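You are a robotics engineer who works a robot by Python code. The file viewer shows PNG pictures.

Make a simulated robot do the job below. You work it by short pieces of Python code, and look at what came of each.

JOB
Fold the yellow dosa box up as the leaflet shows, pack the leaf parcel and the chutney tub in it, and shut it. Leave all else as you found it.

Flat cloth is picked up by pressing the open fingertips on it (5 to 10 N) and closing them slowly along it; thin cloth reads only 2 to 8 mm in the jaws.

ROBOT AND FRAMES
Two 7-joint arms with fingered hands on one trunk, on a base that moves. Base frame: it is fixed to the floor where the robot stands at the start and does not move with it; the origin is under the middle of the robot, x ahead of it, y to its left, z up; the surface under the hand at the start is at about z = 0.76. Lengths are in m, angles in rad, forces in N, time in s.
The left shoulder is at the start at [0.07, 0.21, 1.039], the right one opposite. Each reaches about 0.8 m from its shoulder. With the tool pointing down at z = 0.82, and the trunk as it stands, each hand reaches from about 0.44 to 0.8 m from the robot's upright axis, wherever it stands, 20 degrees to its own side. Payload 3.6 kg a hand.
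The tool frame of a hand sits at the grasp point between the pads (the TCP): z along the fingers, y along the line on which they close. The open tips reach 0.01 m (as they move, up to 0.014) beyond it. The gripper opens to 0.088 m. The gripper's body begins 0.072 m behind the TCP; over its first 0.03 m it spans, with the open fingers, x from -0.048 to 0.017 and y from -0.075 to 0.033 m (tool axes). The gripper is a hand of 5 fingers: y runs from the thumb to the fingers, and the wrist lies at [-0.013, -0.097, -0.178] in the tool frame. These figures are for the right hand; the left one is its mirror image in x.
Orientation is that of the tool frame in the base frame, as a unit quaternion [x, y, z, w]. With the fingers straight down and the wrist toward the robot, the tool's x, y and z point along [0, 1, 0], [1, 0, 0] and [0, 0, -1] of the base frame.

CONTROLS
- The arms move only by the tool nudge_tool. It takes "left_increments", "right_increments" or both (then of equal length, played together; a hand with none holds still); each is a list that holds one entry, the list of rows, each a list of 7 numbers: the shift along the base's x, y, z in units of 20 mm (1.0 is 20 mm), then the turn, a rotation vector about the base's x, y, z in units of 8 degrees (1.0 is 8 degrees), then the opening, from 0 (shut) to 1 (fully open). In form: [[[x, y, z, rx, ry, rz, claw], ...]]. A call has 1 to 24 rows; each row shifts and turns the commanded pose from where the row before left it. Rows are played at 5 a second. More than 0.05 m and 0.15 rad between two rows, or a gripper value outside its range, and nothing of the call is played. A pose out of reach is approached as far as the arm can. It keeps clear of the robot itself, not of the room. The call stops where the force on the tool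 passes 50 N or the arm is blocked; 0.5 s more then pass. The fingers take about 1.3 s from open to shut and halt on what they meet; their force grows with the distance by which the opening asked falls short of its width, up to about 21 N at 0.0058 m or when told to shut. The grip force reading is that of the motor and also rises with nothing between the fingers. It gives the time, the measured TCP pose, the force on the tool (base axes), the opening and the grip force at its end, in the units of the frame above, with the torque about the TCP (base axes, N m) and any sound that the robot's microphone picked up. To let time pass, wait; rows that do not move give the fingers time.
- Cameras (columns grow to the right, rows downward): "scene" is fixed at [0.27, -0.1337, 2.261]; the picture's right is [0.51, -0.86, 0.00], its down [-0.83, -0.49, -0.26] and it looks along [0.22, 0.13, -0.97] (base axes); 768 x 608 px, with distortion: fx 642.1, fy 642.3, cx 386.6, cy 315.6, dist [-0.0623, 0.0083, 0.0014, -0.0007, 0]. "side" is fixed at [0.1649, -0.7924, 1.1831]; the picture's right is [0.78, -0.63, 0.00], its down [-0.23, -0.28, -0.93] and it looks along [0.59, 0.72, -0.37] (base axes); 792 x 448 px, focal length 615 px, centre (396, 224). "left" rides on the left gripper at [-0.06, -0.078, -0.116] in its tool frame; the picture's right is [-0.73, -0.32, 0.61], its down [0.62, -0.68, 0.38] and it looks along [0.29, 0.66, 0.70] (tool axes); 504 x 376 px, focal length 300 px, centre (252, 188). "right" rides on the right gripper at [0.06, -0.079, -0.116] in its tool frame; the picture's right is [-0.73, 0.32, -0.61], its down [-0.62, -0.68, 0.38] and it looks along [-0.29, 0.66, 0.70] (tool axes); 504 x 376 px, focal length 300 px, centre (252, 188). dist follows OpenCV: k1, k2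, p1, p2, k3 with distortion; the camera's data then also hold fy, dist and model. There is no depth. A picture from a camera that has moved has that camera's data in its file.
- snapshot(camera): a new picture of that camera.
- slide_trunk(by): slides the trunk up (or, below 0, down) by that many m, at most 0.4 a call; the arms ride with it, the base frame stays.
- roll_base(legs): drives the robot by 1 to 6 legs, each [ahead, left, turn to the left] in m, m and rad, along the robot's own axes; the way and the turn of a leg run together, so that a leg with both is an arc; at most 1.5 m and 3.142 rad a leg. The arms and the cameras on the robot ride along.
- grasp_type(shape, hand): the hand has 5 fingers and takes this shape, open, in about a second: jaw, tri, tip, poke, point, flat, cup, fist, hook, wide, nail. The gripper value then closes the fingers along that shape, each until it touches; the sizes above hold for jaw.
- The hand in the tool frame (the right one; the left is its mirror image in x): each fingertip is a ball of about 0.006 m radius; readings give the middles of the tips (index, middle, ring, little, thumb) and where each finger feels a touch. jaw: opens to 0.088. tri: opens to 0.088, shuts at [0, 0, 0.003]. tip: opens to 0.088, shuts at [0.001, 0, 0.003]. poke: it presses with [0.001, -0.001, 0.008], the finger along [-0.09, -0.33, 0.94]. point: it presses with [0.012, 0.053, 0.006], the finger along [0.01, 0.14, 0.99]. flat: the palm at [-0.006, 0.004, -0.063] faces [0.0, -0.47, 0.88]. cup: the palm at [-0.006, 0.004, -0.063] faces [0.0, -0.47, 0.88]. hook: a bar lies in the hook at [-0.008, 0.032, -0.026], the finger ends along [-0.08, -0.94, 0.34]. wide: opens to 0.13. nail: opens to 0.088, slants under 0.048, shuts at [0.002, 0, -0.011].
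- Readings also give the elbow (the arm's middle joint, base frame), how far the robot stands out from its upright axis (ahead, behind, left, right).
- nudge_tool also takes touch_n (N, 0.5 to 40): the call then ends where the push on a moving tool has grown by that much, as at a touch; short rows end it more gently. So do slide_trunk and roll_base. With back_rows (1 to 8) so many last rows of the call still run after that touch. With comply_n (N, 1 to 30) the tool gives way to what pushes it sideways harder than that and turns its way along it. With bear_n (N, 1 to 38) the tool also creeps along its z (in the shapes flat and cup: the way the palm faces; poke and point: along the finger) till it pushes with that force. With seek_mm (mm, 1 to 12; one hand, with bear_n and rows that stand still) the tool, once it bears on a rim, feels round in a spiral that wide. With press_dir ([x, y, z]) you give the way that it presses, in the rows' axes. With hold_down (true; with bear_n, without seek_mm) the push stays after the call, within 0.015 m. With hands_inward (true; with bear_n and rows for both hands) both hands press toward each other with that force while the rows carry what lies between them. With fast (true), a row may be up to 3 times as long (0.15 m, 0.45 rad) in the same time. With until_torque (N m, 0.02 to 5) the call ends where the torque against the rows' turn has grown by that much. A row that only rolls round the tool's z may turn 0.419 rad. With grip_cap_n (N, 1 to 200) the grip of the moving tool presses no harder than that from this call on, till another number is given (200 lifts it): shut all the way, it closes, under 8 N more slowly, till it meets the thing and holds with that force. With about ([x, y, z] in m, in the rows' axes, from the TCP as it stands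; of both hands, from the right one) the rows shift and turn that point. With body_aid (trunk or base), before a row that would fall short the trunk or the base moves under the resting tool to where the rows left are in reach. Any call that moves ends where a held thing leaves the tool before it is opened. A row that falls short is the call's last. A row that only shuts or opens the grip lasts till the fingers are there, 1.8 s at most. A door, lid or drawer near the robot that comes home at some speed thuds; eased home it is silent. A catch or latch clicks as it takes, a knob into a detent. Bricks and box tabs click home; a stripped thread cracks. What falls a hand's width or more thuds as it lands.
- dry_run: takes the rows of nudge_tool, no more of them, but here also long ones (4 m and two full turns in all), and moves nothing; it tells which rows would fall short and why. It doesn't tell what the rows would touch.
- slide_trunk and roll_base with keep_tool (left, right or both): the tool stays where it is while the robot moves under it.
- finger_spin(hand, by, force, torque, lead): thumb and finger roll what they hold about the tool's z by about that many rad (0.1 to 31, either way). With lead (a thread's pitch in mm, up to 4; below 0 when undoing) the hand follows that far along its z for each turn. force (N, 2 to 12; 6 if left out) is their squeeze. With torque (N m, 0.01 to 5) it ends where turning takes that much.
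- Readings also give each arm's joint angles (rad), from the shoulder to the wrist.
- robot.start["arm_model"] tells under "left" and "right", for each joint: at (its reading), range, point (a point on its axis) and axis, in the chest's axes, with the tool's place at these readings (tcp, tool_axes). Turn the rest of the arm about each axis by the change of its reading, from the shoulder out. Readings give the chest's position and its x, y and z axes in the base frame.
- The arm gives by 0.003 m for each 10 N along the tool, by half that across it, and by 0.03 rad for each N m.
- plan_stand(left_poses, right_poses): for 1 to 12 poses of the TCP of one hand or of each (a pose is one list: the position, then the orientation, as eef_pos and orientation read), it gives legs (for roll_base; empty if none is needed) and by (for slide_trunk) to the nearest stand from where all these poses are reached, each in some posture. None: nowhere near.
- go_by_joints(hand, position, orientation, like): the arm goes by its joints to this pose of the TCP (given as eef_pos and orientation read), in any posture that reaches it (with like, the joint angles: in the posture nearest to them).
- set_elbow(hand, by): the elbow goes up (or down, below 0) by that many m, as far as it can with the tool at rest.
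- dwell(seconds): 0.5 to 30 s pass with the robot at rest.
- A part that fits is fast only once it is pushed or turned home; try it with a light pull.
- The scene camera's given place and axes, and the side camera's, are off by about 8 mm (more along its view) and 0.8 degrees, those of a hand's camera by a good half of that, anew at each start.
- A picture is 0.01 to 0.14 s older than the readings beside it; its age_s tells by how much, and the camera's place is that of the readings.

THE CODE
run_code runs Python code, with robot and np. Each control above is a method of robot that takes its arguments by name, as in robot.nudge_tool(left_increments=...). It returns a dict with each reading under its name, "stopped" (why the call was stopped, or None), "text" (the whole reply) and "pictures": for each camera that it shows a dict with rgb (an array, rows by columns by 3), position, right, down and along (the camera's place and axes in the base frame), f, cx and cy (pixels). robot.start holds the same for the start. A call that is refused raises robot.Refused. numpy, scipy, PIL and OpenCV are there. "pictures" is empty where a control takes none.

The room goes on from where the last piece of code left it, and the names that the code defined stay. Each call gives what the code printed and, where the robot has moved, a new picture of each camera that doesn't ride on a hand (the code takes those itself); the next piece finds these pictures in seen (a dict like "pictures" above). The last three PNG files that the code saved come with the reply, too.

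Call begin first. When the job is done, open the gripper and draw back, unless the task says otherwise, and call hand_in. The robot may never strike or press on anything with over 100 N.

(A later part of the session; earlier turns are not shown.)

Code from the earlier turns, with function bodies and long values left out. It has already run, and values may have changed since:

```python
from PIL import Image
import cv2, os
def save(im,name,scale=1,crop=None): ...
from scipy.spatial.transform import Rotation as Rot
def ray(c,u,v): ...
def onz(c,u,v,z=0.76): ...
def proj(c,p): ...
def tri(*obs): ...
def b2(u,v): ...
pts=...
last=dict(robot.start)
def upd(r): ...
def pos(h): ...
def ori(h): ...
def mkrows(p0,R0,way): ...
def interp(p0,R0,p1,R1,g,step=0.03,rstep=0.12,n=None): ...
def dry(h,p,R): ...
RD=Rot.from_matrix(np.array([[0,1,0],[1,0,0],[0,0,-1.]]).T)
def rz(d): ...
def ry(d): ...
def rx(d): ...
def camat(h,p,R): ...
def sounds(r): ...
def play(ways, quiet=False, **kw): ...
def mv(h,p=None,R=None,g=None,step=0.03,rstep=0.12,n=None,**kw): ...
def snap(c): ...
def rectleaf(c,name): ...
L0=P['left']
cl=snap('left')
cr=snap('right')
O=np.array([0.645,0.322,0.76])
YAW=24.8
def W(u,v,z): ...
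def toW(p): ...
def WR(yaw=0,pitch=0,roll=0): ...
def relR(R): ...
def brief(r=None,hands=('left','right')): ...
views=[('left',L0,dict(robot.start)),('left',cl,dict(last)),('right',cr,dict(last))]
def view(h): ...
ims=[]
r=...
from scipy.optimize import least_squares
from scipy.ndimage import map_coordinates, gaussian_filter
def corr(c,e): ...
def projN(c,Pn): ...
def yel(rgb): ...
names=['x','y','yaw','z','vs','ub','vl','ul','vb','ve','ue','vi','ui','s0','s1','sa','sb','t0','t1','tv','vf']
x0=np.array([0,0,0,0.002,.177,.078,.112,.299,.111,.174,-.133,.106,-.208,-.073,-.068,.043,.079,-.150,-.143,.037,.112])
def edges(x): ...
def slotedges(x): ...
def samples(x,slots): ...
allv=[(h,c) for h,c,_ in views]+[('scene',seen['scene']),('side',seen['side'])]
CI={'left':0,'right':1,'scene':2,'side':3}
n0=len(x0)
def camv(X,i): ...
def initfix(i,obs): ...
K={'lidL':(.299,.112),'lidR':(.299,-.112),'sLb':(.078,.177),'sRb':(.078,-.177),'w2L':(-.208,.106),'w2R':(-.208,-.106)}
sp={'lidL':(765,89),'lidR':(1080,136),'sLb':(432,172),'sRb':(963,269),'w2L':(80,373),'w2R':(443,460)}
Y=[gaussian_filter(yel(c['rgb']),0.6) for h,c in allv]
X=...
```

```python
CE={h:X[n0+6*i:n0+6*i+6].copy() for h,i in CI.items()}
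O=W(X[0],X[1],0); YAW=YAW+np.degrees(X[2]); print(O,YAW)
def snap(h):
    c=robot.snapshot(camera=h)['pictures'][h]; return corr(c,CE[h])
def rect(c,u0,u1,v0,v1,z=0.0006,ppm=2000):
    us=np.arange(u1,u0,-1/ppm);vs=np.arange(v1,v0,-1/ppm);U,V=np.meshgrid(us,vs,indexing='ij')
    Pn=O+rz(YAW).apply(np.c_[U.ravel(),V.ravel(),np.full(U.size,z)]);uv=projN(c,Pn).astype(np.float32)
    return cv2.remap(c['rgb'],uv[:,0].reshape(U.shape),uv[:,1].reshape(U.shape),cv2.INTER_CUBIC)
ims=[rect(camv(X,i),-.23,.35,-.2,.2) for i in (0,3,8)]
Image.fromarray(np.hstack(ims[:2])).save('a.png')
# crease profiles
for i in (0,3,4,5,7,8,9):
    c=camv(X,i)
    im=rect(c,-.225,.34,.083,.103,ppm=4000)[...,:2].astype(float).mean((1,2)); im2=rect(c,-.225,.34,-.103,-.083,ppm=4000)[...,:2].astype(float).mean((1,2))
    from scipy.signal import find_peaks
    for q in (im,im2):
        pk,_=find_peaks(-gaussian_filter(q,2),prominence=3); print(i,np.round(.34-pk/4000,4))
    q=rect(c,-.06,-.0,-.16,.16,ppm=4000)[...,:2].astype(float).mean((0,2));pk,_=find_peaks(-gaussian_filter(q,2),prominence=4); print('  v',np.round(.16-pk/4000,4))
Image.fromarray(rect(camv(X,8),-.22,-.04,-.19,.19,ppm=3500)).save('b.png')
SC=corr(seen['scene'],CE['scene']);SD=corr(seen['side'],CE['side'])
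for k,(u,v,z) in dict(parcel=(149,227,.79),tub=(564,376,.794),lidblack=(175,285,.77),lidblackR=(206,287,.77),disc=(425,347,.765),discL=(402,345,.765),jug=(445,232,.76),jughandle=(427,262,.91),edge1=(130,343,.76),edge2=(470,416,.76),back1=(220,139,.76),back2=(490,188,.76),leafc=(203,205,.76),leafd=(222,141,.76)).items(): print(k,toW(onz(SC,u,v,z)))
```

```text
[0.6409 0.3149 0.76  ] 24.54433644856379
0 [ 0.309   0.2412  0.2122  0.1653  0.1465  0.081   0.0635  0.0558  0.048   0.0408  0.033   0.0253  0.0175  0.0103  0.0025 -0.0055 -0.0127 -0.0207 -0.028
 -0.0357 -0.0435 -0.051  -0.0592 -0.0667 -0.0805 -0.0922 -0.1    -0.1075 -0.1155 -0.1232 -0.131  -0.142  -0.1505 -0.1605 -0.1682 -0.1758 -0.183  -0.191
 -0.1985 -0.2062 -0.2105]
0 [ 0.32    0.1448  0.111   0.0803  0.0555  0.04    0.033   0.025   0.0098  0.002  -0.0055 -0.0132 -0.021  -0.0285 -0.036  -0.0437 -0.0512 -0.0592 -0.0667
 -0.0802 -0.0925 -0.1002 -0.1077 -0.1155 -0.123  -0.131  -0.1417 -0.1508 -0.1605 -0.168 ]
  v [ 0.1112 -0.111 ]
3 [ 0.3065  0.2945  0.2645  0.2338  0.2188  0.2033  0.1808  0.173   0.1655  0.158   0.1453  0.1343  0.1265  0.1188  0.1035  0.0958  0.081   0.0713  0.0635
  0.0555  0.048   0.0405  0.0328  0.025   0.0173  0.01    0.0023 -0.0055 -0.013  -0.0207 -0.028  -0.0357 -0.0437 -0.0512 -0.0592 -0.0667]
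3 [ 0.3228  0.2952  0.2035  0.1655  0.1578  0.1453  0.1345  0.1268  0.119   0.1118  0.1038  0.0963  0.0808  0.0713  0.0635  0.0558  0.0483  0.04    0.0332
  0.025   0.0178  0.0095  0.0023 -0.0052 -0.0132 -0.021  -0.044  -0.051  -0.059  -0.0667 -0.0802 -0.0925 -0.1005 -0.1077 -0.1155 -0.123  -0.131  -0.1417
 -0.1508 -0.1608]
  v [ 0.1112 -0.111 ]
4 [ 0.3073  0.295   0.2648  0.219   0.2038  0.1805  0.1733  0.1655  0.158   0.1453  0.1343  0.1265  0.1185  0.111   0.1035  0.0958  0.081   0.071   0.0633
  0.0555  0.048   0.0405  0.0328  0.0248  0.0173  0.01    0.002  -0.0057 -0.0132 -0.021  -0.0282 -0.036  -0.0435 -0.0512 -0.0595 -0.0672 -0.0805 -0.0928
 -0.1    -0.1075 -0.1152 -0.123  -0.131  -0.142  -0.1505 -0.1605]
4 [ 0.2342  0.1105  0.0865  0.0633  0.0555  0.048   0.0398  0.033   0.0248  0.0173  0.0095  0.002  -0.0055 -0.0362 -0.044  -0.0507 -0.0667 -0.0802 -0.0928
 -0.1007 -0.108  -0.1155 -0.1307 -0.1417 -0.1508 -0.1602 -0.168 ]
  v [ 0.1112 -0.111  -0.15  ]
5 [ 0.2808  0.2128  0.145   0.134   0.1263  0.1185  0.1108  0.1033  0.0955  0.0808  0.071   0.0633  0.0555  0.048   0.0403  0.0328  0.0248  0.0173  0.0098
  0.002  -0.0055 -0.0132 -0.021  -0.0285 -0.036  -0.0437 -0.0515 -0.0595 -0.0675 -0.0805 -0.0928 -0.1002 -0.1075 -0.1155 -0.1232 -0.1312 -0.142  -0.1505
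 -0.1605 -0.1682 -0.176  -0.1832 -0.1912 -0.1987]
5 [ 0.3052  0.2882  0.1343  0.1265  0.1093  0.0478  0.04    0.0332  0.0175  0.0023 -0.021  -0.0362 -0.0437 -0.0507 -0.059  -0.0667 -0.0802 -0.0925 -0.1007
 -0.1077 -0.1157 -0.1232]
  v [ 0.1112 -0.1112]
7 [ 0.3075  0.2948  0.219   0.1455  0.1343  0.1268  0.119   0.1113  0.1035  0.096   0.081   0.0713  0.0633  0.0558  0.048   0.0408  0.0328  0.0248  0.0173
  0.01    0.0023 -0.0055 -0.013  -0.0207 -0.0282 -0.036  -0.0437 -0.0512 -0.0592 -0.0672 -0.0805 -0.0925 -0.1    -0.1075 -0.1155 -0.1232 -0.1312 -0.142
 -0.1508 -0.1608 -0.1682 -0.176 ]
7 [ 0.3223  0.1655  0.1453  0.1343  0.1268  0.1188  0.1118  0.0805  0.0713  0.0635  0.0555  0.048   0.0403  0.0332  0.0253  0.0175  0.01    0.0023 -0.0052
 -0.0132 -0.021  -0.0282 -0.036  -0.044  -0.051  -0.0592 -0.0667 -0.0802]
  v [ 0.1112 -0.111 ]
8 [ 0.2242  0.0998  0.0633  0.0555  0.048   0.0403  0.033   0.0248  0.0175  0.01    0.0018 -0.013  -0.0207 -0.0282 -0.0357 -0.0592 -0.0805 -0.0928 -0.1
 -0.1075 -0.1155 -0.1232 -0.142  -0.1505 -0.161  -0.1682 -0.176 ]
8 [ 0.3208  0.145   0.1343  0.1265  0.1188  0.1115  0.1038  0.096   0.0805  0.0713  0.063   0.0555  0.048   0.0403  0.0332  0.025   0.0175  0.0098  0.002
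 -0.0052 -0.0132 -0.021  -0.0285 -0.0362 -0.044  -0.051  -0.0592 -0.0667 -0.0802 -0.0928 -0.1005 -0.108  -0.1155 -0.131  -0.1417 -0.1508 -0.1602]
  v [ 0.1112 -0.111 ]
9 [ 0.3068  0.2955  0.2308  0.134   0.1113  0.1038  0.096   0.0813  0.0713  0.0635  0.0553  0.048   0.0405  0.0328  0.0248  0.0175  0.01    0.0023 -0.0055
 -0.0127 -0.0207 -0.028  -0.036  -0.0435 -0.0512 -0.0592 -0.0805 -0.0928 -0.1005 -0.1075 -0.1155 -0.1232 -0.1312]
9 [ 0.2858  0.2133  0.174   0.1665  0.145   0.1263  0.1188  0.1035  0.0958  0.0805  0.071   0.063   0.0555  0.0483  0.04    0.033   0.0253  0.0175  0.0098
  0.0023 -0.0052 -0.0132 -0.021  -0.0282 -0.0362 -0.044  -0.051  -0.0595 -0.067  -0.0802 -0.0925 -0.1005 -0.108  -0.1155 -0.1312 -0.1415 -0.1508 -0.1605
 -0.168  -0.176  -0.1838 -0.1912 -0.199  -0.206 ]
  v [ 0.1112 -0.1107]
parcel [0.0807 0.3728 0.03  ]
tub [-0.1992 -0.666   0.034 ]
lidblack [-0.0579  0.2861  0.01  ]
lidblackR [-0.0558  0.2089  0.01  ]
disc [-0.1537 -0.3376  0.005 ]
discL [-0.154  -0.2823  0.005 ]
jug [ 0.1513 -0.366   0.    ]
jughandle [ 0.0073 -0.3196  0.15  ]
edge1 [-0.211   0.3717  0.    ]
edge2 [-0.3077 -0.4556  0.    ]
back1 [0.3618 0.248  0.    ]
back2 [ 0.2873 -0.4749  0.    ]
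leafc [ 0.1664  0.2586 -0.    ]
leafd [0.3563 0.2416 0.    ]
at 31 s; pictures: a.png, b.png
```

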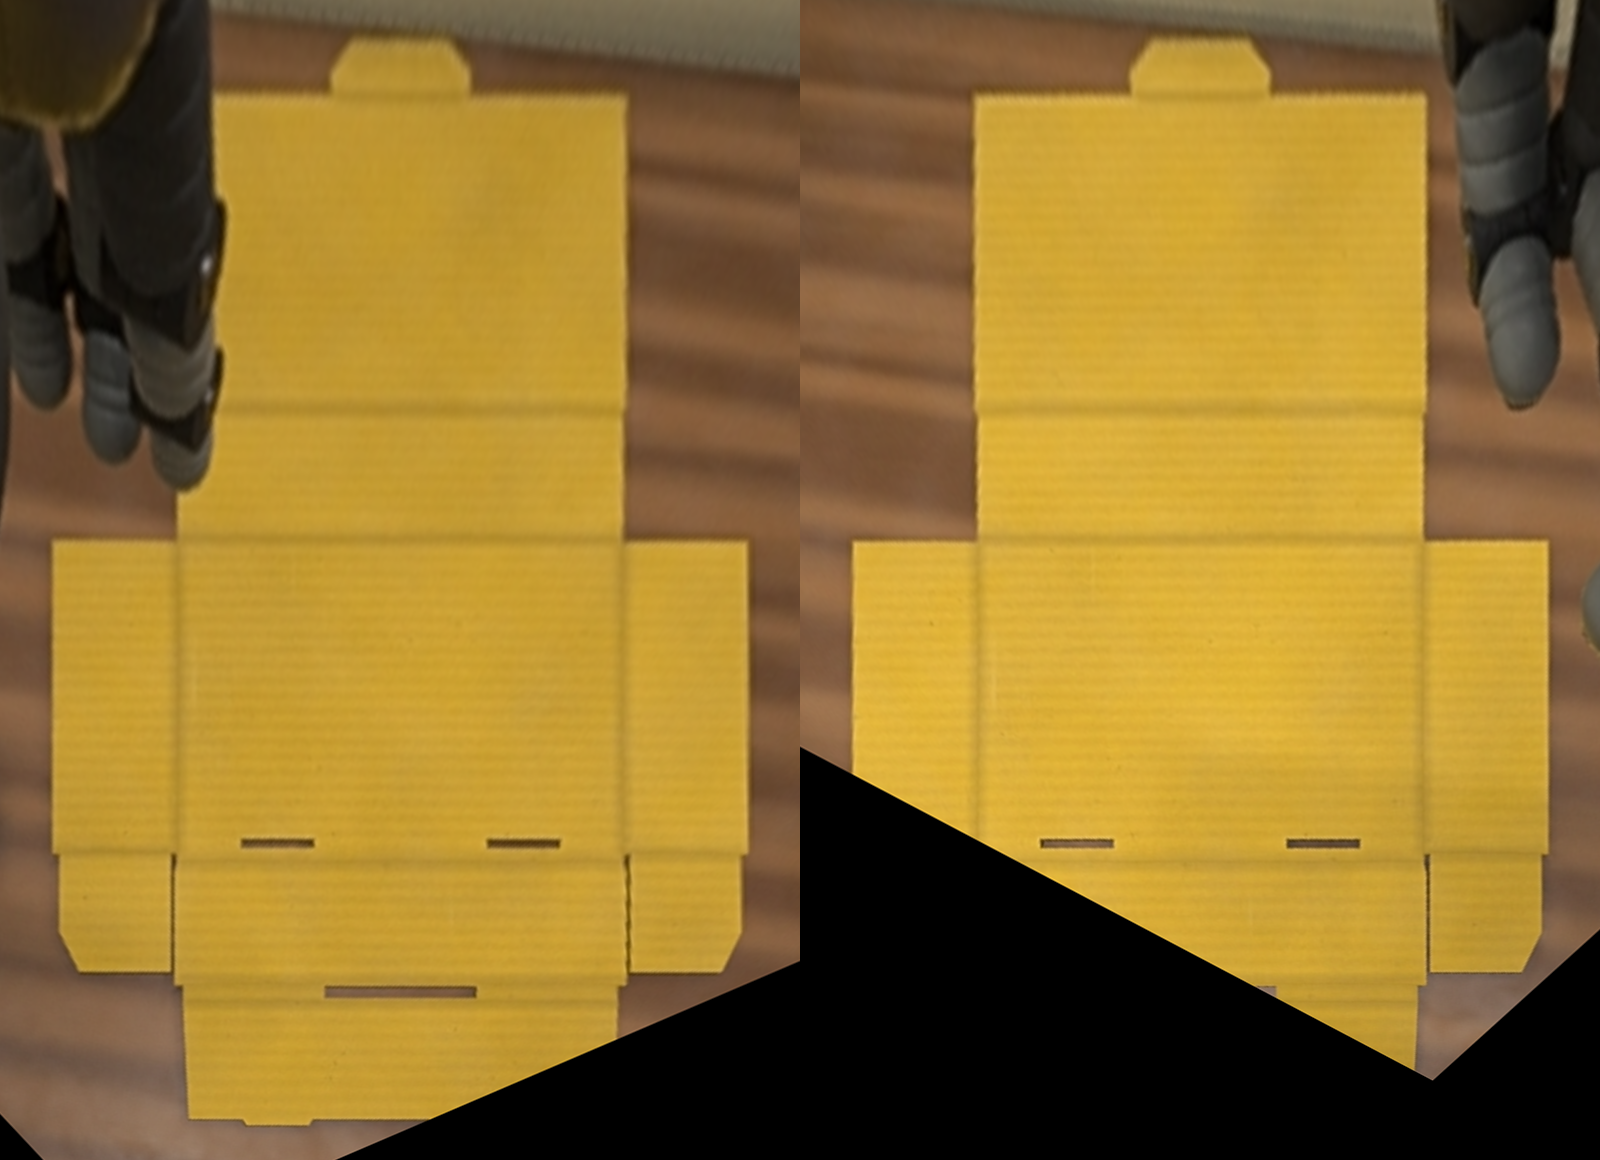

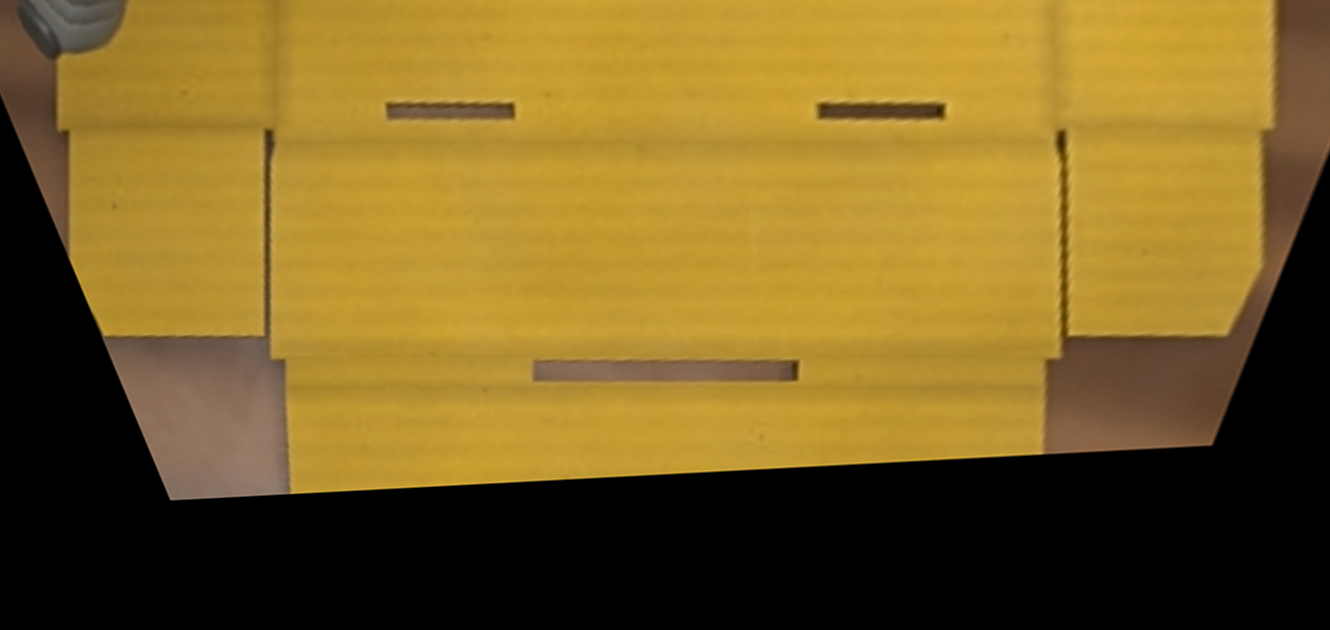

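```python
mv('right',W(-0.02,-0.06,0.12),WR(15,0))
R=WR(-55,30); p=W(0.03,0.13,0.12)
c=camat('left',p,R); print(toW(c['position']),proj(c,pos('right')))
dry('left',p,R)
mv('left',W(-0.02,0.2,0.18),WR(-35,20)); mv('left',p,R)
ims=[]
for g in (0.53,0.35,0.1):
    r=mv('right',g=g,n=4); print(r['right_fingertips'])
    c=snap('left'); q=proj(c,pos('right')).astype(int); print(q)
    ims.append(cv2.resize(c['rgb'][max(0,q[1]-110):q[1]+50,max(0,q[0]-70):q[0]+70],None,fx=4,fy=4,interpolation=cv2.INTER_CUBIC))
save(c,'a.png',2)
hh=min(i.shape[0] for i in ims);Image.fromarray(np.hstack([i[:hh] for i in ims])).save('b.png')
```

```text
t=32.9 stop=None
  r W=[-0.0215 -0.0577  0.1213] ypr=(15.0,-0.1,-0.3) F=[-0.44 -0.24 -0.1 ] w=0.0307 g=0.0
[-0.0912  0.1984  0.1815] [405.5967  30.8951]
left hand would fall short: row 11, 12 (row 11: joint 1, 5 at its end (1 is at the shoulder); short by 0.014 m and 0.052 rad; another posture of the arm reaches the last pose; with body_aid the robot looks for a place from which the rows are in reach)
left fingertips at the last pose, as now bent (base frame): [[0.649, 0.418, 0.902], [0.657, 0.43, 0.902], [0.663, 0.442, 0.904], [0.661, 0.459, 0.917], [0.577, 0.466, 0.853]]
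t=34.8 stop=None
  l W=[-0.0199  0.1999  0.1789] ypr=(-34.7,20.0,-0.0) F=[-0.3  0.8  0. ] w=0.0878 g=0.0
   >> left hand out of reach, approached as far as the arm can: row 3 (row 3: joint 1, 5 at its end (1 is at the shoulder); short by 0.004 m and 0.017 rad)
t=36.1 stop=None
  l W=[0.0133 0.1479 0.136 ] ypr=(-49.5,27.0,-0.1) F=[ 0.01 -0.22 -1.3 ] w=0.0878 g=0.0
t=37.4 stop=None
  r W=[-0.0214 -0.0582  0.1212] ypr=(15.0,0.1,-0.2) Fm=[ 0.    0.03 -0.01] w=0.0464 g=0.0
[[-0.0003, 0.0291, -0.0115], [-0.0071, -0.0029, -0.0402], [-0.0211, -0.0065, -0.0476], [-0.0311, -0.0069, -0.052], [0.0003, -0.0292, -0.0111]]
[410  38]
t=39.0 stop=None
  r W=[-0.0215 -0.0582  0.1212] ypr=(15.0,0.1,-0.2) Fm=[-0.2   0.07  0.  ] w=0.0301 g=0.0
[[0.0011, 0.0219, -0.0096], [-0.0062, -0.0032, -0.0392], [-0.021, -0.0055, -0.0458], [-0.0303, -0.0075, -0.0511], [0.0012, -0.0221, -0.0107]]
[410  38]
t=41.0 stop=None
  r W=[-0.0214 -0.0582  0.1212] ypr=(15.0,0.1,-0.2) Fm=[ 0.01 -0.15 -0.01] w=0.0081 g=0.1
[[0.0032, 0.0095, -0.0113], [-0.0067, -0.0032, -0.0399], [-0.0212, -0.0066, -0.0467], [-0.0305, -0.0064, -0.052], [0.0019, -0.0111, -0.0118]]
[410  38]
at 41 s; pictures: scene, side, a.png, b.png
```

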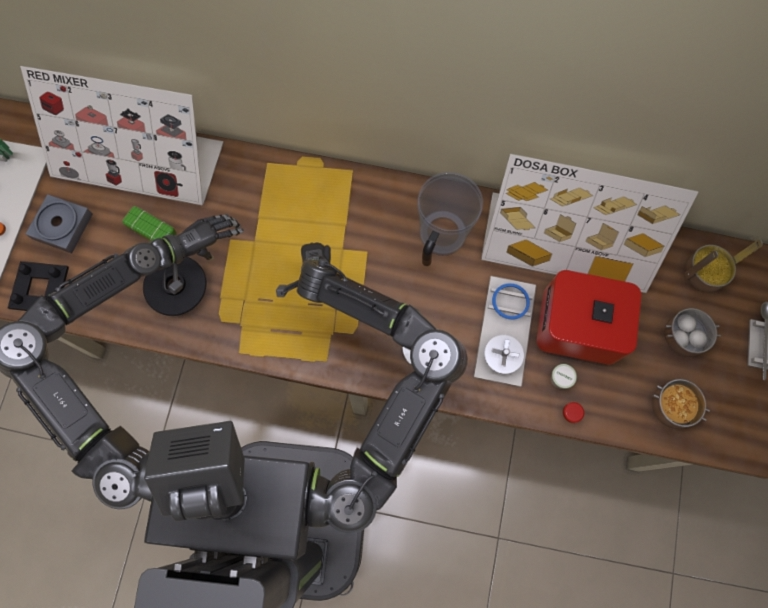

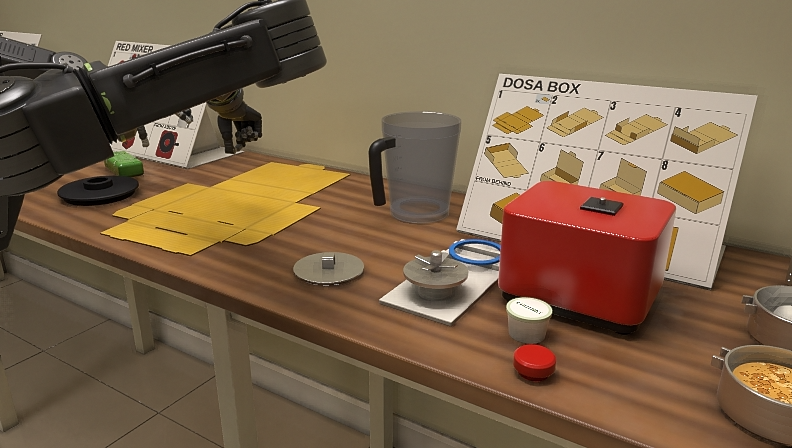

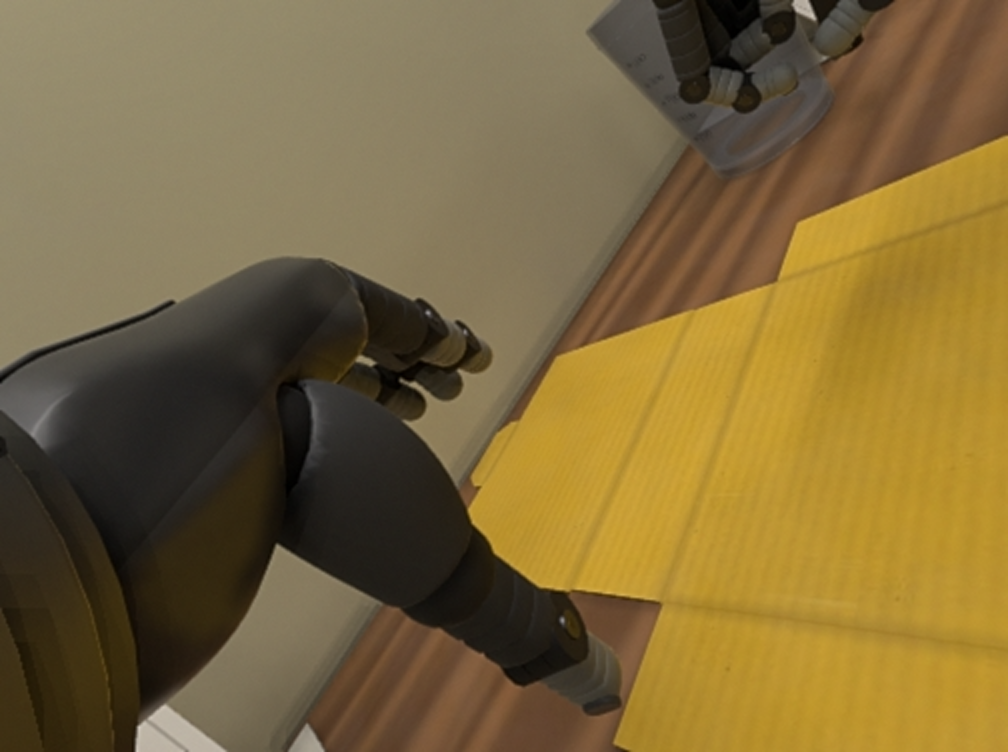

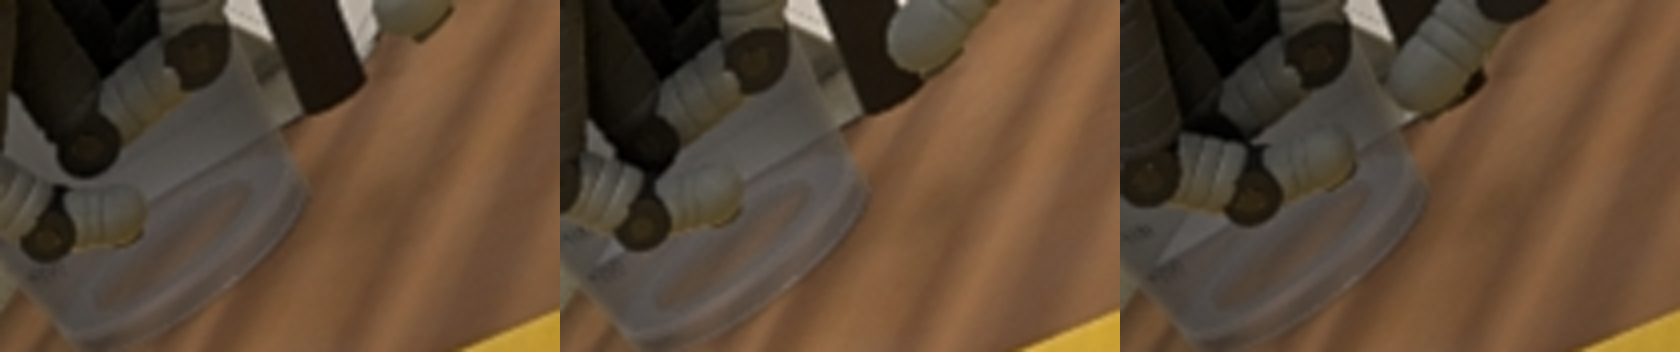

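```python
def upd(r):
    for k in list(last):
        if 'mean' in k or 'touch' in k or 'feel' in k: del last[k]
    for k,v in r.items():
        if k not in('pictures',): last[k]=v
    return r
def tips(h): return np.array([toW(pos(h)+ori(h).apply(t)) for t in last[h+'_fingertips']])
TH=np.array([0.0003,-0.0292,-0.0111])
def at(pt,R,off): return np.array(pt)-R.apply(off)
Rr=WR(60,6)
mv('right',at(W(-0.035,-0.188,0.06),Rr,TH),Rr,g=0.53)
Rl=WR(-35,0)
mv('left',W(0.0,0.05,0.08),Rl)
mv('left',W(0.0,0.05,0.022),Rl)
r=mv('left',W(0.0,0.05,0.0),Rl,step=0.002,touch_n=2.5); print(r['text']); print(tips('left'))
save(snap('left'),'a.png',2); save(snap('right'),'b.png',2)
```

```text
t=43.0 stop=None
  r W=[-0.0194 -0.1636  0.0508] ypr=(60.2,6.1,0.1) F=[-0.27  0.12 -0.2 ] w=0.0461 g=0.1
   >> left hand out of reach, approached as far as the arm can: row 3 (row 3: joint 2 at its end (1 is at the shoulder); short by 0.022 m and 0.105 rad)
t=44.0 stop=None
  l W=[0.0084 0.108  0.1132] ypr=(-43.4,15.8,-0.8) F=[-0.29  0.57 -1.1 ] w=0.0878 g=0.1
   >> left hand out of reach, approached as far as the arm can: row 2 (row 2: joint 1, 2 at its end (1 is at the shoulder); short by 0.011 m and 0.035 rad)
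t=45.9 stop=None
  l W=[0.0019 0.0862 0.0786] ypr=(-39.9,9.4,-0.7) F=[ 0.45  0.02 -0.3 ] w=0.0878 g=0.1
   >> left hand out of reach, approached as far as the arm can: row 3 (row 3: joint 1, 2 at its end (1 is at the shoulder); short by 0.004 m and 0.0 rad)
   >> left hand out of reach, approached as far as the arm can: row 2 (row 2: joint 1, 2 at its end (1 is at the shoulder); short by 0.003 m and 0.0 rad)
t=47.3 stop=None
  l W=[0.0008 0.0863 0.0747] ypr=(-39.4,8.6,-0.8) F=[ 0.36 -0.17 -0.2 ] w=0.0878 g=0.1
time_s: 47.3
left_eef_pos: [0.6057, 0.3938, 0.8347]
left_orientation: [0.79, 0.609, 0.04, 0.064]
left_force: [0.4, 0.0, -0.2]
left_torque: [-0.01, 0.02, -0.03]
left_grip_width: 0.0878
left_grip_force: 0.1
left_shape: jaw
left_fingertips: [[-0.0052, 0.0496, 0.0023], [0.0096, 0.0501, 0.0028], [0.0226, 0.0501, -0.0002], [0.0362, 0.0479, -0.0164], [-0.0008, -0.05, 0.0013]]
left_joint angles: [-1.155, 2.557, 0.846, 1.695, 1.417, -0.316, 0.614]
left_elbow: [0.2449, 0.5313, 1.1291]
left hand out of reach, approached as far as the arm can: row 2 (row 2: joint 1, 2 at its end (1 is at the shoulder); short by 0.003 m and 0.0 rad)
right_eef_pos: [0.6916, 0.1577, 0.8113]
right_orientation: [0.048, 0.998, 0.052, 0.002]
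right_force: [0.6, 0.4, 0.2]
right_torque: [0.04, -0.02, -0.01]
right_grip_width: 0.0461
right_grip_force: 0.0
right_shape: nail
right_fingertips: [[0.0001, 0.0289, -0.0111], [-0.0067, -0.0032, -0.0399], [-0.0212, -0.0066, -0.0467], [-0.0305, -0.0064, -0.052], [-0.0007, -0.0295, -0.0117]]
right_joint angles: [1.59, 0.883, -1.782, 1.573, 1.967, -0.693, -0.572]
right_elbow: [0.5383, -0.2041, 1.0363]
left joints allow a turn about the tool's z of: [0.0, 0.0]
trunk travel left (down, up): [-0.574, 0.366]
robot x, y, heading: [0.099, 0.0662, 0.43]
stands out: [0.662, 0.267, 0.439, 0.5]
chest position: [0.1036, 0.0709, 1.0379]
chest axes: [[0.9099, 0.4148, -0.0033], [-0.4148, 0.9099, 0.0003], [0.0032, 0.0011, 1.0]]
[[ 0.0357  0.0511  0.0799]
 [ 0.0455  0.0621  0.0793]
 [ 0.0534  0.0725  0.0821]
 [ 0.0587  0.0861  0.0976]
 [-0.0379  0.1168  0.0659]]
at 47 s; pictures: scene, side, a.png, b.png
```

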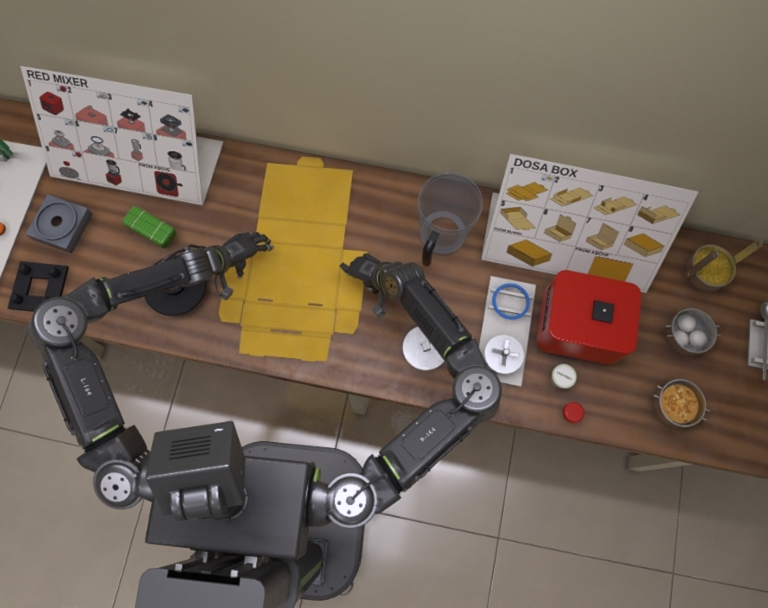

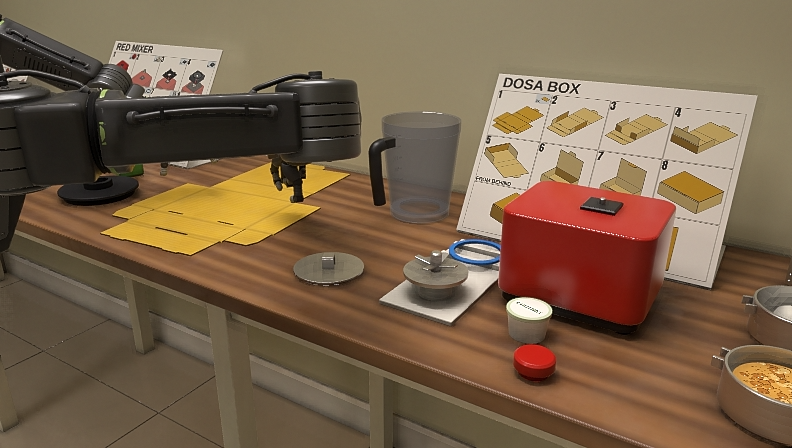

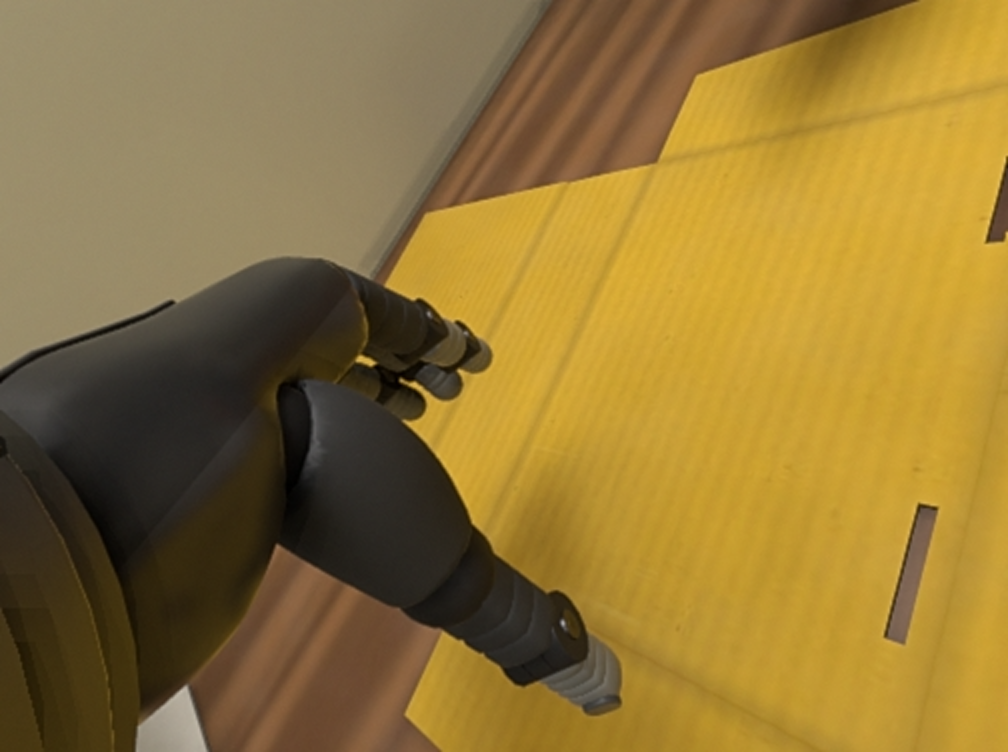

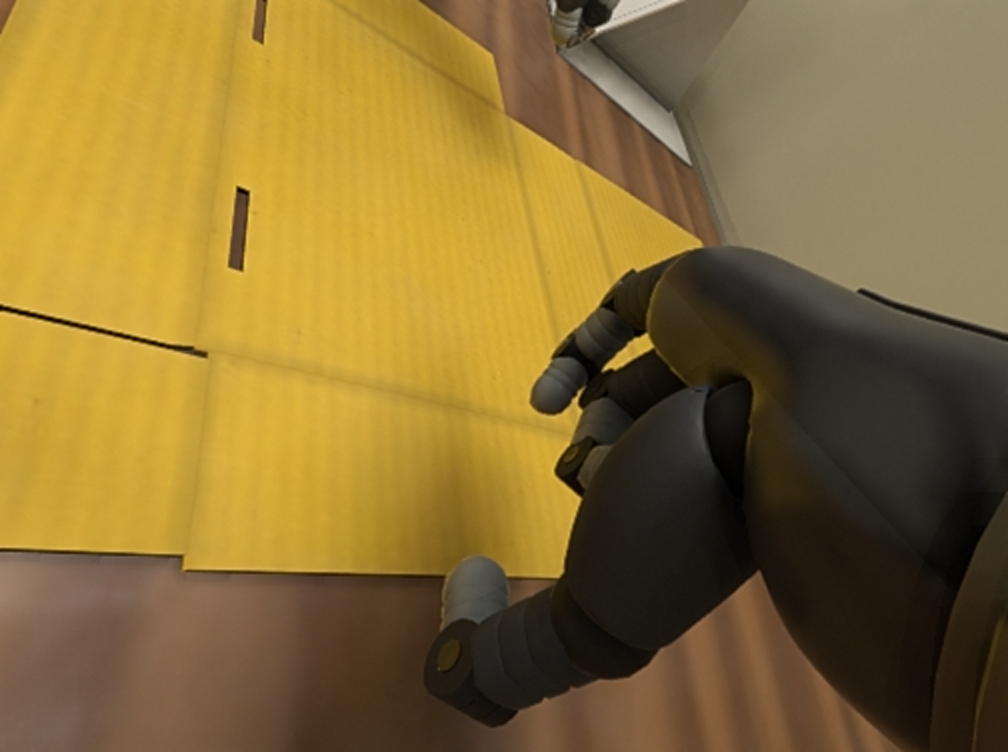

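```python
mv('right',W(-0.04,-0.17,0.12))
mv('left',W(-0.07,0.20,0.22),WR(-30,5))
try:
    r=upd(robot.go_by_joints(hand='left',position=list(W(-0.05,0.14,0.20)),orientation=list(WR(-35,5).as_quat()),like=[1.8,0.7,-1.7,1.7,1.6,-1.0,0.2])); print(r['text'])
except robot.Refused as e: print(e)
brief()
```

```text
t=49.1 stop=None
  r W=[-0.0403 -0.1689  0.1206] ypr=(60.1,6.0,0.1) F=[ 0.26 -1.11  0.5 ] w=0.0461 g=0.0
t=51.0 stop=None
  l W=[-0.0709  0.199   0.2207] ypr=(-30.4,5.4,0.0) F=[ 0.45  0.02 -0.3 ] w=0.0878 g=0.0
time_s: 54.7
left_eef_pos: [0.5367, 0.4219, 0.9605]
left_orientation: [0.77, 0.637, 0.028, 0.034]
left_force: [-0.3, -0.5, 0.1]
left_torque: [-0.01, 0.01, 0.02]
left_grip_width: 0.0878
left_grip_force: 0.0
left_shape: jaw
left_fingertips: [[-0.0052, 0.0496, 0.0023], [0.0096, 0.0501, 0.0028], [0.0226, 0.0501, -0.0002], [0.0362, 0.0479, -0.0164], [-0.0008, -0.05, 0.0013]]
left_joint angles: [1.812, 0.925, -1.59, 1.895, 1.475, -1.005, 0.435]
left_elbow: [0.1645, 0.5808, 1.0921]
right_eef_pos: [0.6747, 0.145, 0.8808]
right_orientation: [0.047, 0.998, 0.052, 0.002]
right_force: [-0.6, 1.1, 0.3]
right_torque: [-0.06, 0.0, -0.02]
right_grip_width: 0.0461
right_grip_force: 0.1
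right_shape: nail
right_fingertips: [[0.0001, 0.0289, -0.0111], [-0.0067, -0.0032, -0.0399], [-0.0212, -0.0066, -0.0467], [-0.0305, -0.0064, -0.052], [-0.0007, -0.0295, -0.0117]]
right_joint angles: [1.738, 0.96, -1.775, 1.693, 1.97, -0.796, -0.466]
right_elbow: [0.5261, -0.2264, 1.0708]
trunk travel left (down, up): [-0.574, 0.366]
robot x, y, heading: [0.099, 0.0662, 0.43]
stands out: [0.612, 0.267, 0.503, 0.516]
chest position: [0.1031, 0.0702, 1.0409]
chest axes: [[0.9099, 0.4148, -0.003], [-0.4148, 0.9099, 0.0003], [0.0028, 0.001, 1.0]]
t=54.7 stop=None
  l W=[-0.0503  0.1406  0.2005] ypr=(-35.3,5.0,-0.0) F=[-0.48 -0.33  0.1 ] w=0.0878 g=0.0
  r W=[-0.0398 -0.1686  0.1208] ypr=(60.1,6.0,0.1) F=[-0.09  1.25  0.3 ] w=0.0461 g=0.1
at 55 s; pictures: scene, side
```

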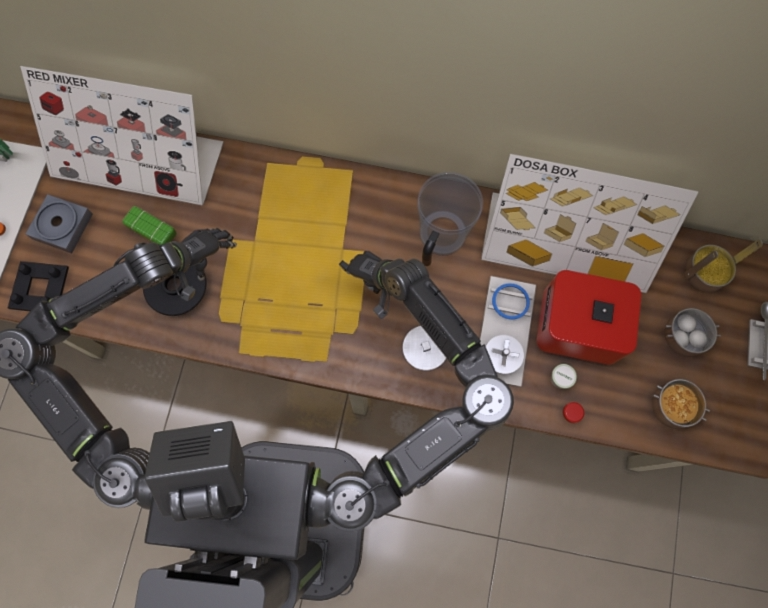

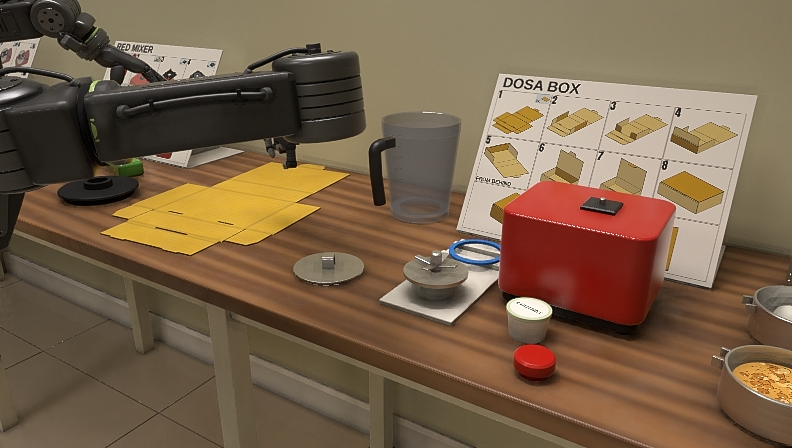

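```python
class Short(Exception): pass
def sounds(r):
    for l in r['text'].split('\n'):
        if any(w in l.lower() for w in ('sound','click','thud','short','heard','crack','microphone')): print('   >>',l[:400])
    if 'out of reach' in r['text']: brief(r); raise Short()
r=upd(robot.slide_trunk(by=0.08)); brief()
Rl=WR(-35,0)
mv('left',W(0.0,0.05,0.08),Rl)
mv('left',W(0.0,0.05,0.022),Rl)
r=mv('left',W(0.0,0.05,0.0),Rl,step=0.002,touch_n=2.5); print(r['text']); print(tips('left'))
mv('right',at(W(-0.035,-0.19,0.025),Rr,TH),Rr)
r=mv('right',at(W(-0.035,-0.19,-0.002),Rr,TH),Rr,step=0.002,touch_n=2); print(tips('right'))
save(snap('left'),'a.png',2); save(snap('right'),'b.png',2)
```

```text
t=56.4 stop=None
  l W=[-0.0498  0.14    0.28  ] ypr=(-35.3,5.1,0.1) F=[ 0.41 -0.08 -0.5 ] w=0.0878 g=0.1
  r W=[-0.0394 -0.1674  0.1998] ypr=(60.0,6.0,0.1) F=[ 0.01 -0.22  0.1 ] w=0.0461 g=0.0
t=58.6 stop=None
  l W=[-0.0015  0.0503  0.0787] ypr=(-34.7,-0.3,-0.2) F=[-0.38  0.61  0.1 ] w=0.0878 g=0.1
t=59.6 stop=None
  l W=[-0.0014  0.0482  0.0242] ypr=(-35.3,0.1,0.1) F=[-0.3  -0.41  0.3 ] w=0.0878 g=0.3
t=61.8 stop=stopped in row 9 (left hand): the force on the tool changed by as much as was asked; the commanded pose now lies on the row's line, as far along as the tool got
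  l W=[0.0012 0.0512 0.0123] ypr=(-34.7,0.1,0.1) F=[-0.22 -0.23  0.5 ] w=0.0879 g=0.0 left_touch=[None, [0.0055, 0.0519, 0.01], None, None, None]
time_s: 61.8
left_eef_pos: [0.6207, 0.362, 0.7723]
left_orientation: [0.767, 0.642, 0.001, 0.0]
left_force: [-0.1, -0.3, 0.5]
left_torque: [0.0, 0.01, 0.0]
left_grip_width: 0.0879
left_grip_force: 0.0
left_shape: jaw
left_fingertips: [[-0.0052, 0.0496, 0.0023], [0.0096, 0.0501, 0.0028], [0.0226, 0.0501, -0.0002], [0.0362, 0.0479, -0.0164], [-0.0008, -0.05, 0.0013]]
left_touch: [-, [0.0055, 0.0519, 0.01], -, -, -]
left_joint angles: [1.36, 0.489, -1.791, 1.436, 1.028, -0.658, 0.627]
left_elbow: [0.277, 0.5125, 1.0544]
right_eef_pos: [0.6751, 0.145, 0.9607]
right_orientation: [0.047, 0.998, 0.052, 0.002]
right_force: [0.3, -0.5, 0.3]
right_torque: [0.0, 0.0, -0.01]
right_grip_width: 0.0461
right_grip_force: 0.1
right_shape: nail
right_fingertips: [[0.0001, 0.0289, -0.0111], [-0.0067, -0.0032, -0.0399], [-0.0212, -0.0066, -0.0467], [-0.0305, -0.0064, -0.052], [-0.0007, -0.0295, -0.0117]]
right_joint angles: [1.721, 0.963, -1.74, 1.695, 1.955, -0.815, -0.457]
right_elbow: [0.5279, -0.226, 1.1431]
left joints allow a turn about the tool's z of: [0.175, -1.92]
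trunk travel left (down, up): [-0.654, 0.286]
robot x, y, heading: [0.099, 0.0662, 0.43]
stands out: [0.665, 0.267, 0.401, 0.516]
chest position: [0.103, 0.0709, 1.1179]
chest axes: [[0.9099, 0.4148, -0.0032], [-0.4148, 0.9099, 0.0006], [0.0032, 0.0008, 1.0]]
stopped in row 9 (left hand): the force on the tool changed by as much as was asked; the commanded pose now lies on the row's line, as far along as the tool got
[[ 0.039   0.0187  0.0101]
 [ 0.0479  0.0306  0.0096]
 [ 0.0553  0.0413  0.0126]
 [ 0.0612  0.0537  0.0288]
 [-0.0404  0.079   0.0109]]
t=63.7 stop=None
  r W=[-0.0202 -0.1639  0.0156] ypr=(60.1,6.0,0.1) F=[-0.56 -0.51  0.  ] w=0.0461 g=0.1
t=66.4 stop=stopped in row 11 (right hand): the force on the tool changed by as much as was asked; the commanded pose now lies on the row's line, as far along as the tool got
  r W=[-0.0211 -0.1641 -0.0004] ypr=(60.0,6.0,0.1) F=[-0.5   0.12  0.2 ] w=0.0464 g=0.1 right_touch=[None, None, None, None, [-0.0038, -0.0257, -0.0036]]
[[-0.0073 -0.1402  0.0136]
 [-0.0189 -0.1738  0.0389]
 [-0.0084 -0.1847  0.0453]
 [-0.0005 -0.1896  0.0506]
 [-0.0357 -0.1909  0.0082]]
at 66 s; pictures: scene, side, a.png, b.png
```

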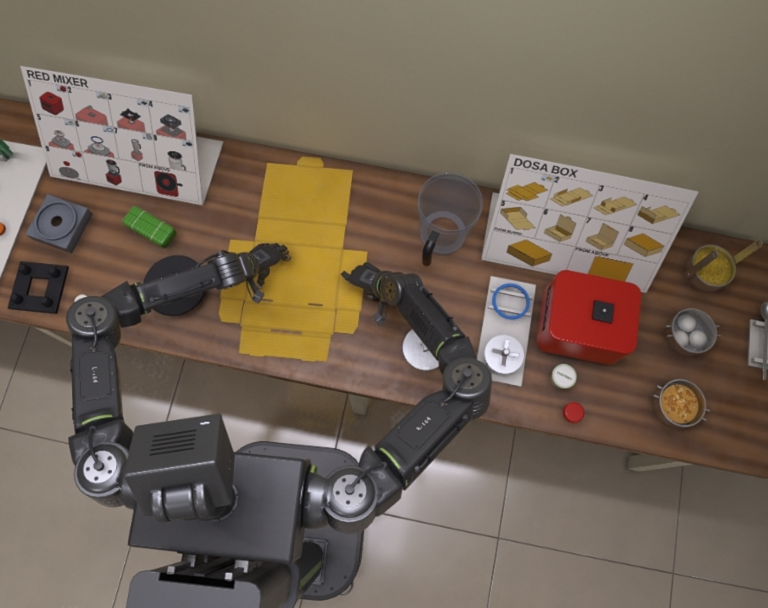

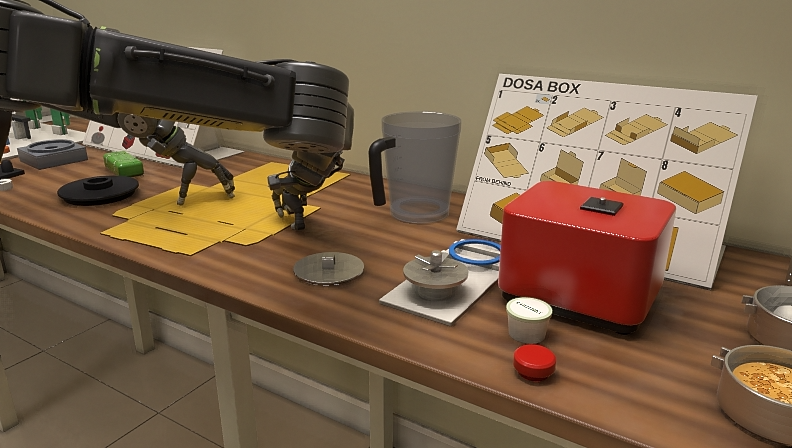

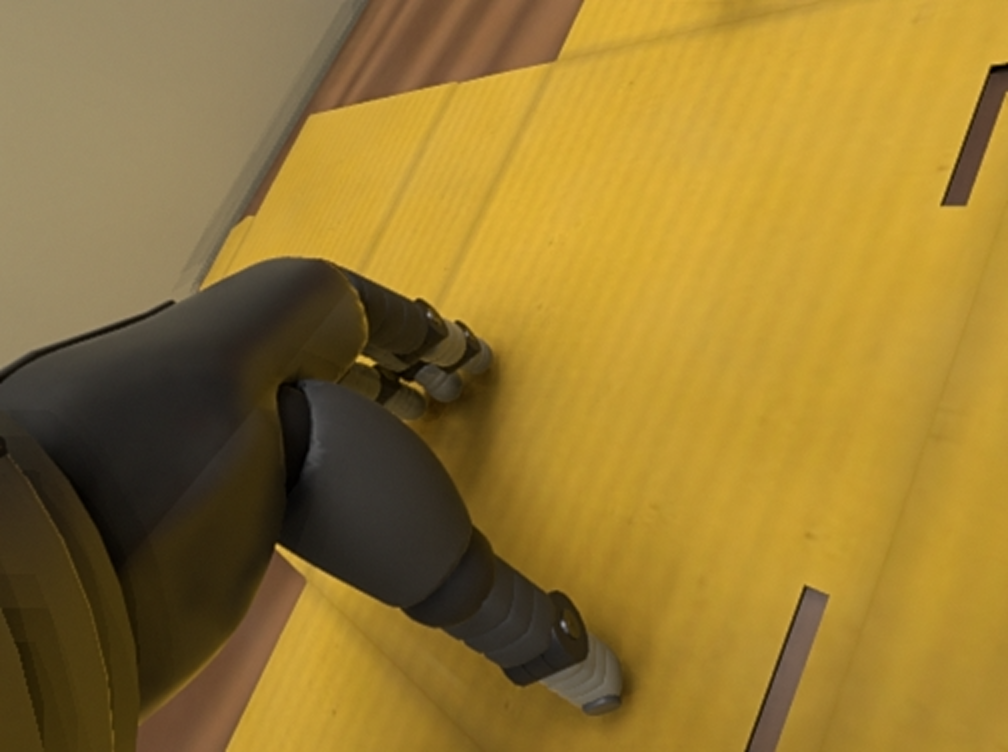

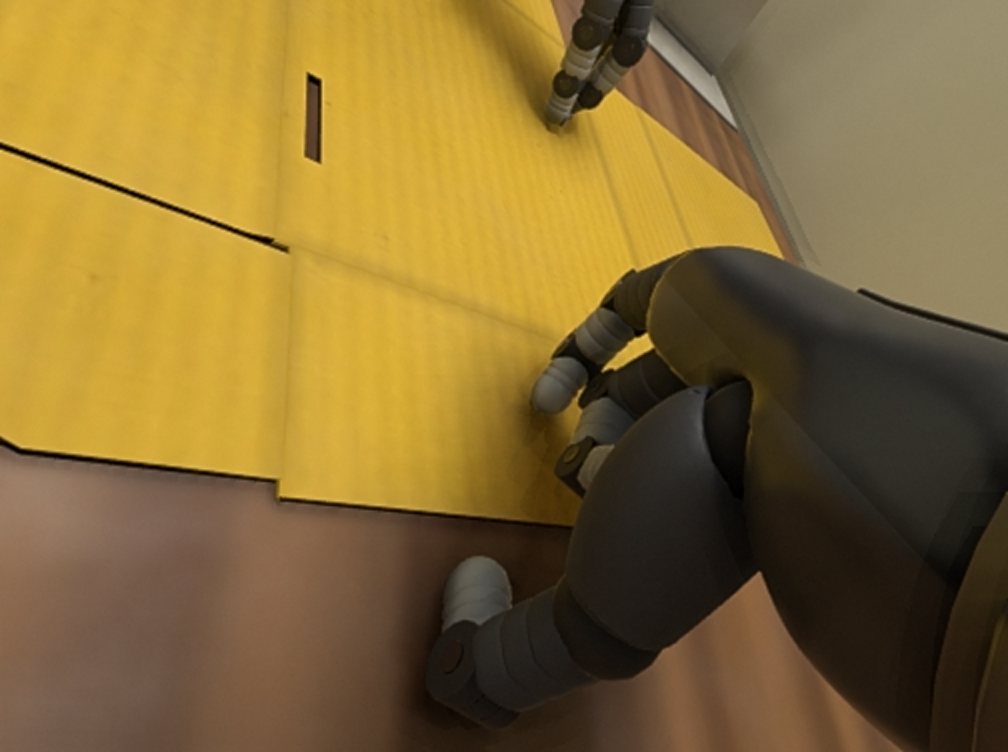

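```python
def hold(h,n=10,rows=4):
    return mv(h,n=rows,bear_n=n,hold_down=True,press_dir=[0,0,-1])
r=hold('left',10); print(r['text'].split('\n')[-1])
def rel(h,d,**kw): return mv(h,pos(h)+rz(YAW).apply(d),**kw)
r=mv('right',n=3,bear_n=2.5,press_dir=[0,0,-1])
r=rel('right',(0,0.010,0),n=5,bear_n=2.5,press_dir=[0,0,-1]); print(tips('right')[4])
for i in range(3):
    r=rel('right',(0,0.003,0),n=3,bear_n=2.5,press_dir=[0,0,-1]); print(tips('right')[4])
brief()
save(snap('right'),'b.png',2)
```

```text
t=67.4 stop=None
  l W=[0.0024 0.0513 0.0104] ypr=(-34.8,1.0,0.2) Fm=[-1.04  0.75  6.46] w=0.0870 g=0.0 left_touch=[None, [0.0076, 0.0515, 0.0086], None, None, [0.0001, -0.05, 0.0071]]
chest axes: [[0.9099, 0.4148, -0.0016], [-0.4148, 0.9099, 0.0004], [0.0016, 0.0003, 1.0]]
t=68.4 stop=None
  r W=[-0.0214 -0.1652 -0.0012] ypr=(60.1,6.0,-0.1) Fm=[ 0.06 -0.02  1.47] w=0.0456 g=0.1 right_touch=[None, None, None, None, [-0.0032, -0.0256, -0.0039]]
t=69.8 stop=None
  r W=[-0.0208 -0.1545 -0.0008] ypr=(60.1,5.8,0.2) F=[ 0.49 -1.1   3.5 ] w=0.0467 g=0.0 right_touch=[None, None, None, None, [-0.002, -0.0271, -0.004]]
[-0.0368 -0.1812  0.0072]
t=70.5 stop=None
  r W=[-0.0221 -0.1531 -0.0004] ypr=(60.0,5.8,0.1) F=[-0.69 -0.79  3.8 ] w=0.0467 g=0.0 right_touch=[None, None, None, None, [-0.0032, -0.0271, -0.0038]]
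[-0.0376 -0.1809  0.007 ]
t=71.5 stop=None
  r W=[-0.0201 -0.1496 -0.0009] ypr=(60.1,5.7,0.0) F=[-0.94 -3.75  2.2 ] w=0.0474 g=0.1 right_touch=[None, None, None, None, [0.0022, -0.0281, -0.0044]]
[-0.0357 -0.177   0.0073]
t=72.7 stop=None
  r W=[-0.0207 -0.1472 -0.0005] ypr=(60.1,5.9,-0.1) F=[-2.19 -6.48  1.3 ] w=0.0467 g=0.1 right_touch=[None, None, None, None, [0.0039, -0.0271, -0.0047]]
[-0.0367 -0.1741  0.0073]
t=72.7 stop=None
  l W=[0.0016 0.0526 0.0105] ypr=(-34.5,0.9,0.3) F=[-1.59  3.26 10.1 ] w=0.0831 g=0.1 left_touch=[None, [0.0075, 0.0538, 0.0091], None, None, [0.0, -0.0502, 0.0072]]
  r W=[-0.0207 -0.1472 -0.0005] ypr=(60.1,5.9,-0.1) F=[-2.19 -6.48  1.3 ] w=0.0467 g=0.1 right_touch=[None, None, None, None, [0.0039, -0.0271, -0.0047]]
at 73 s; pictures: scene, side, b.png
```

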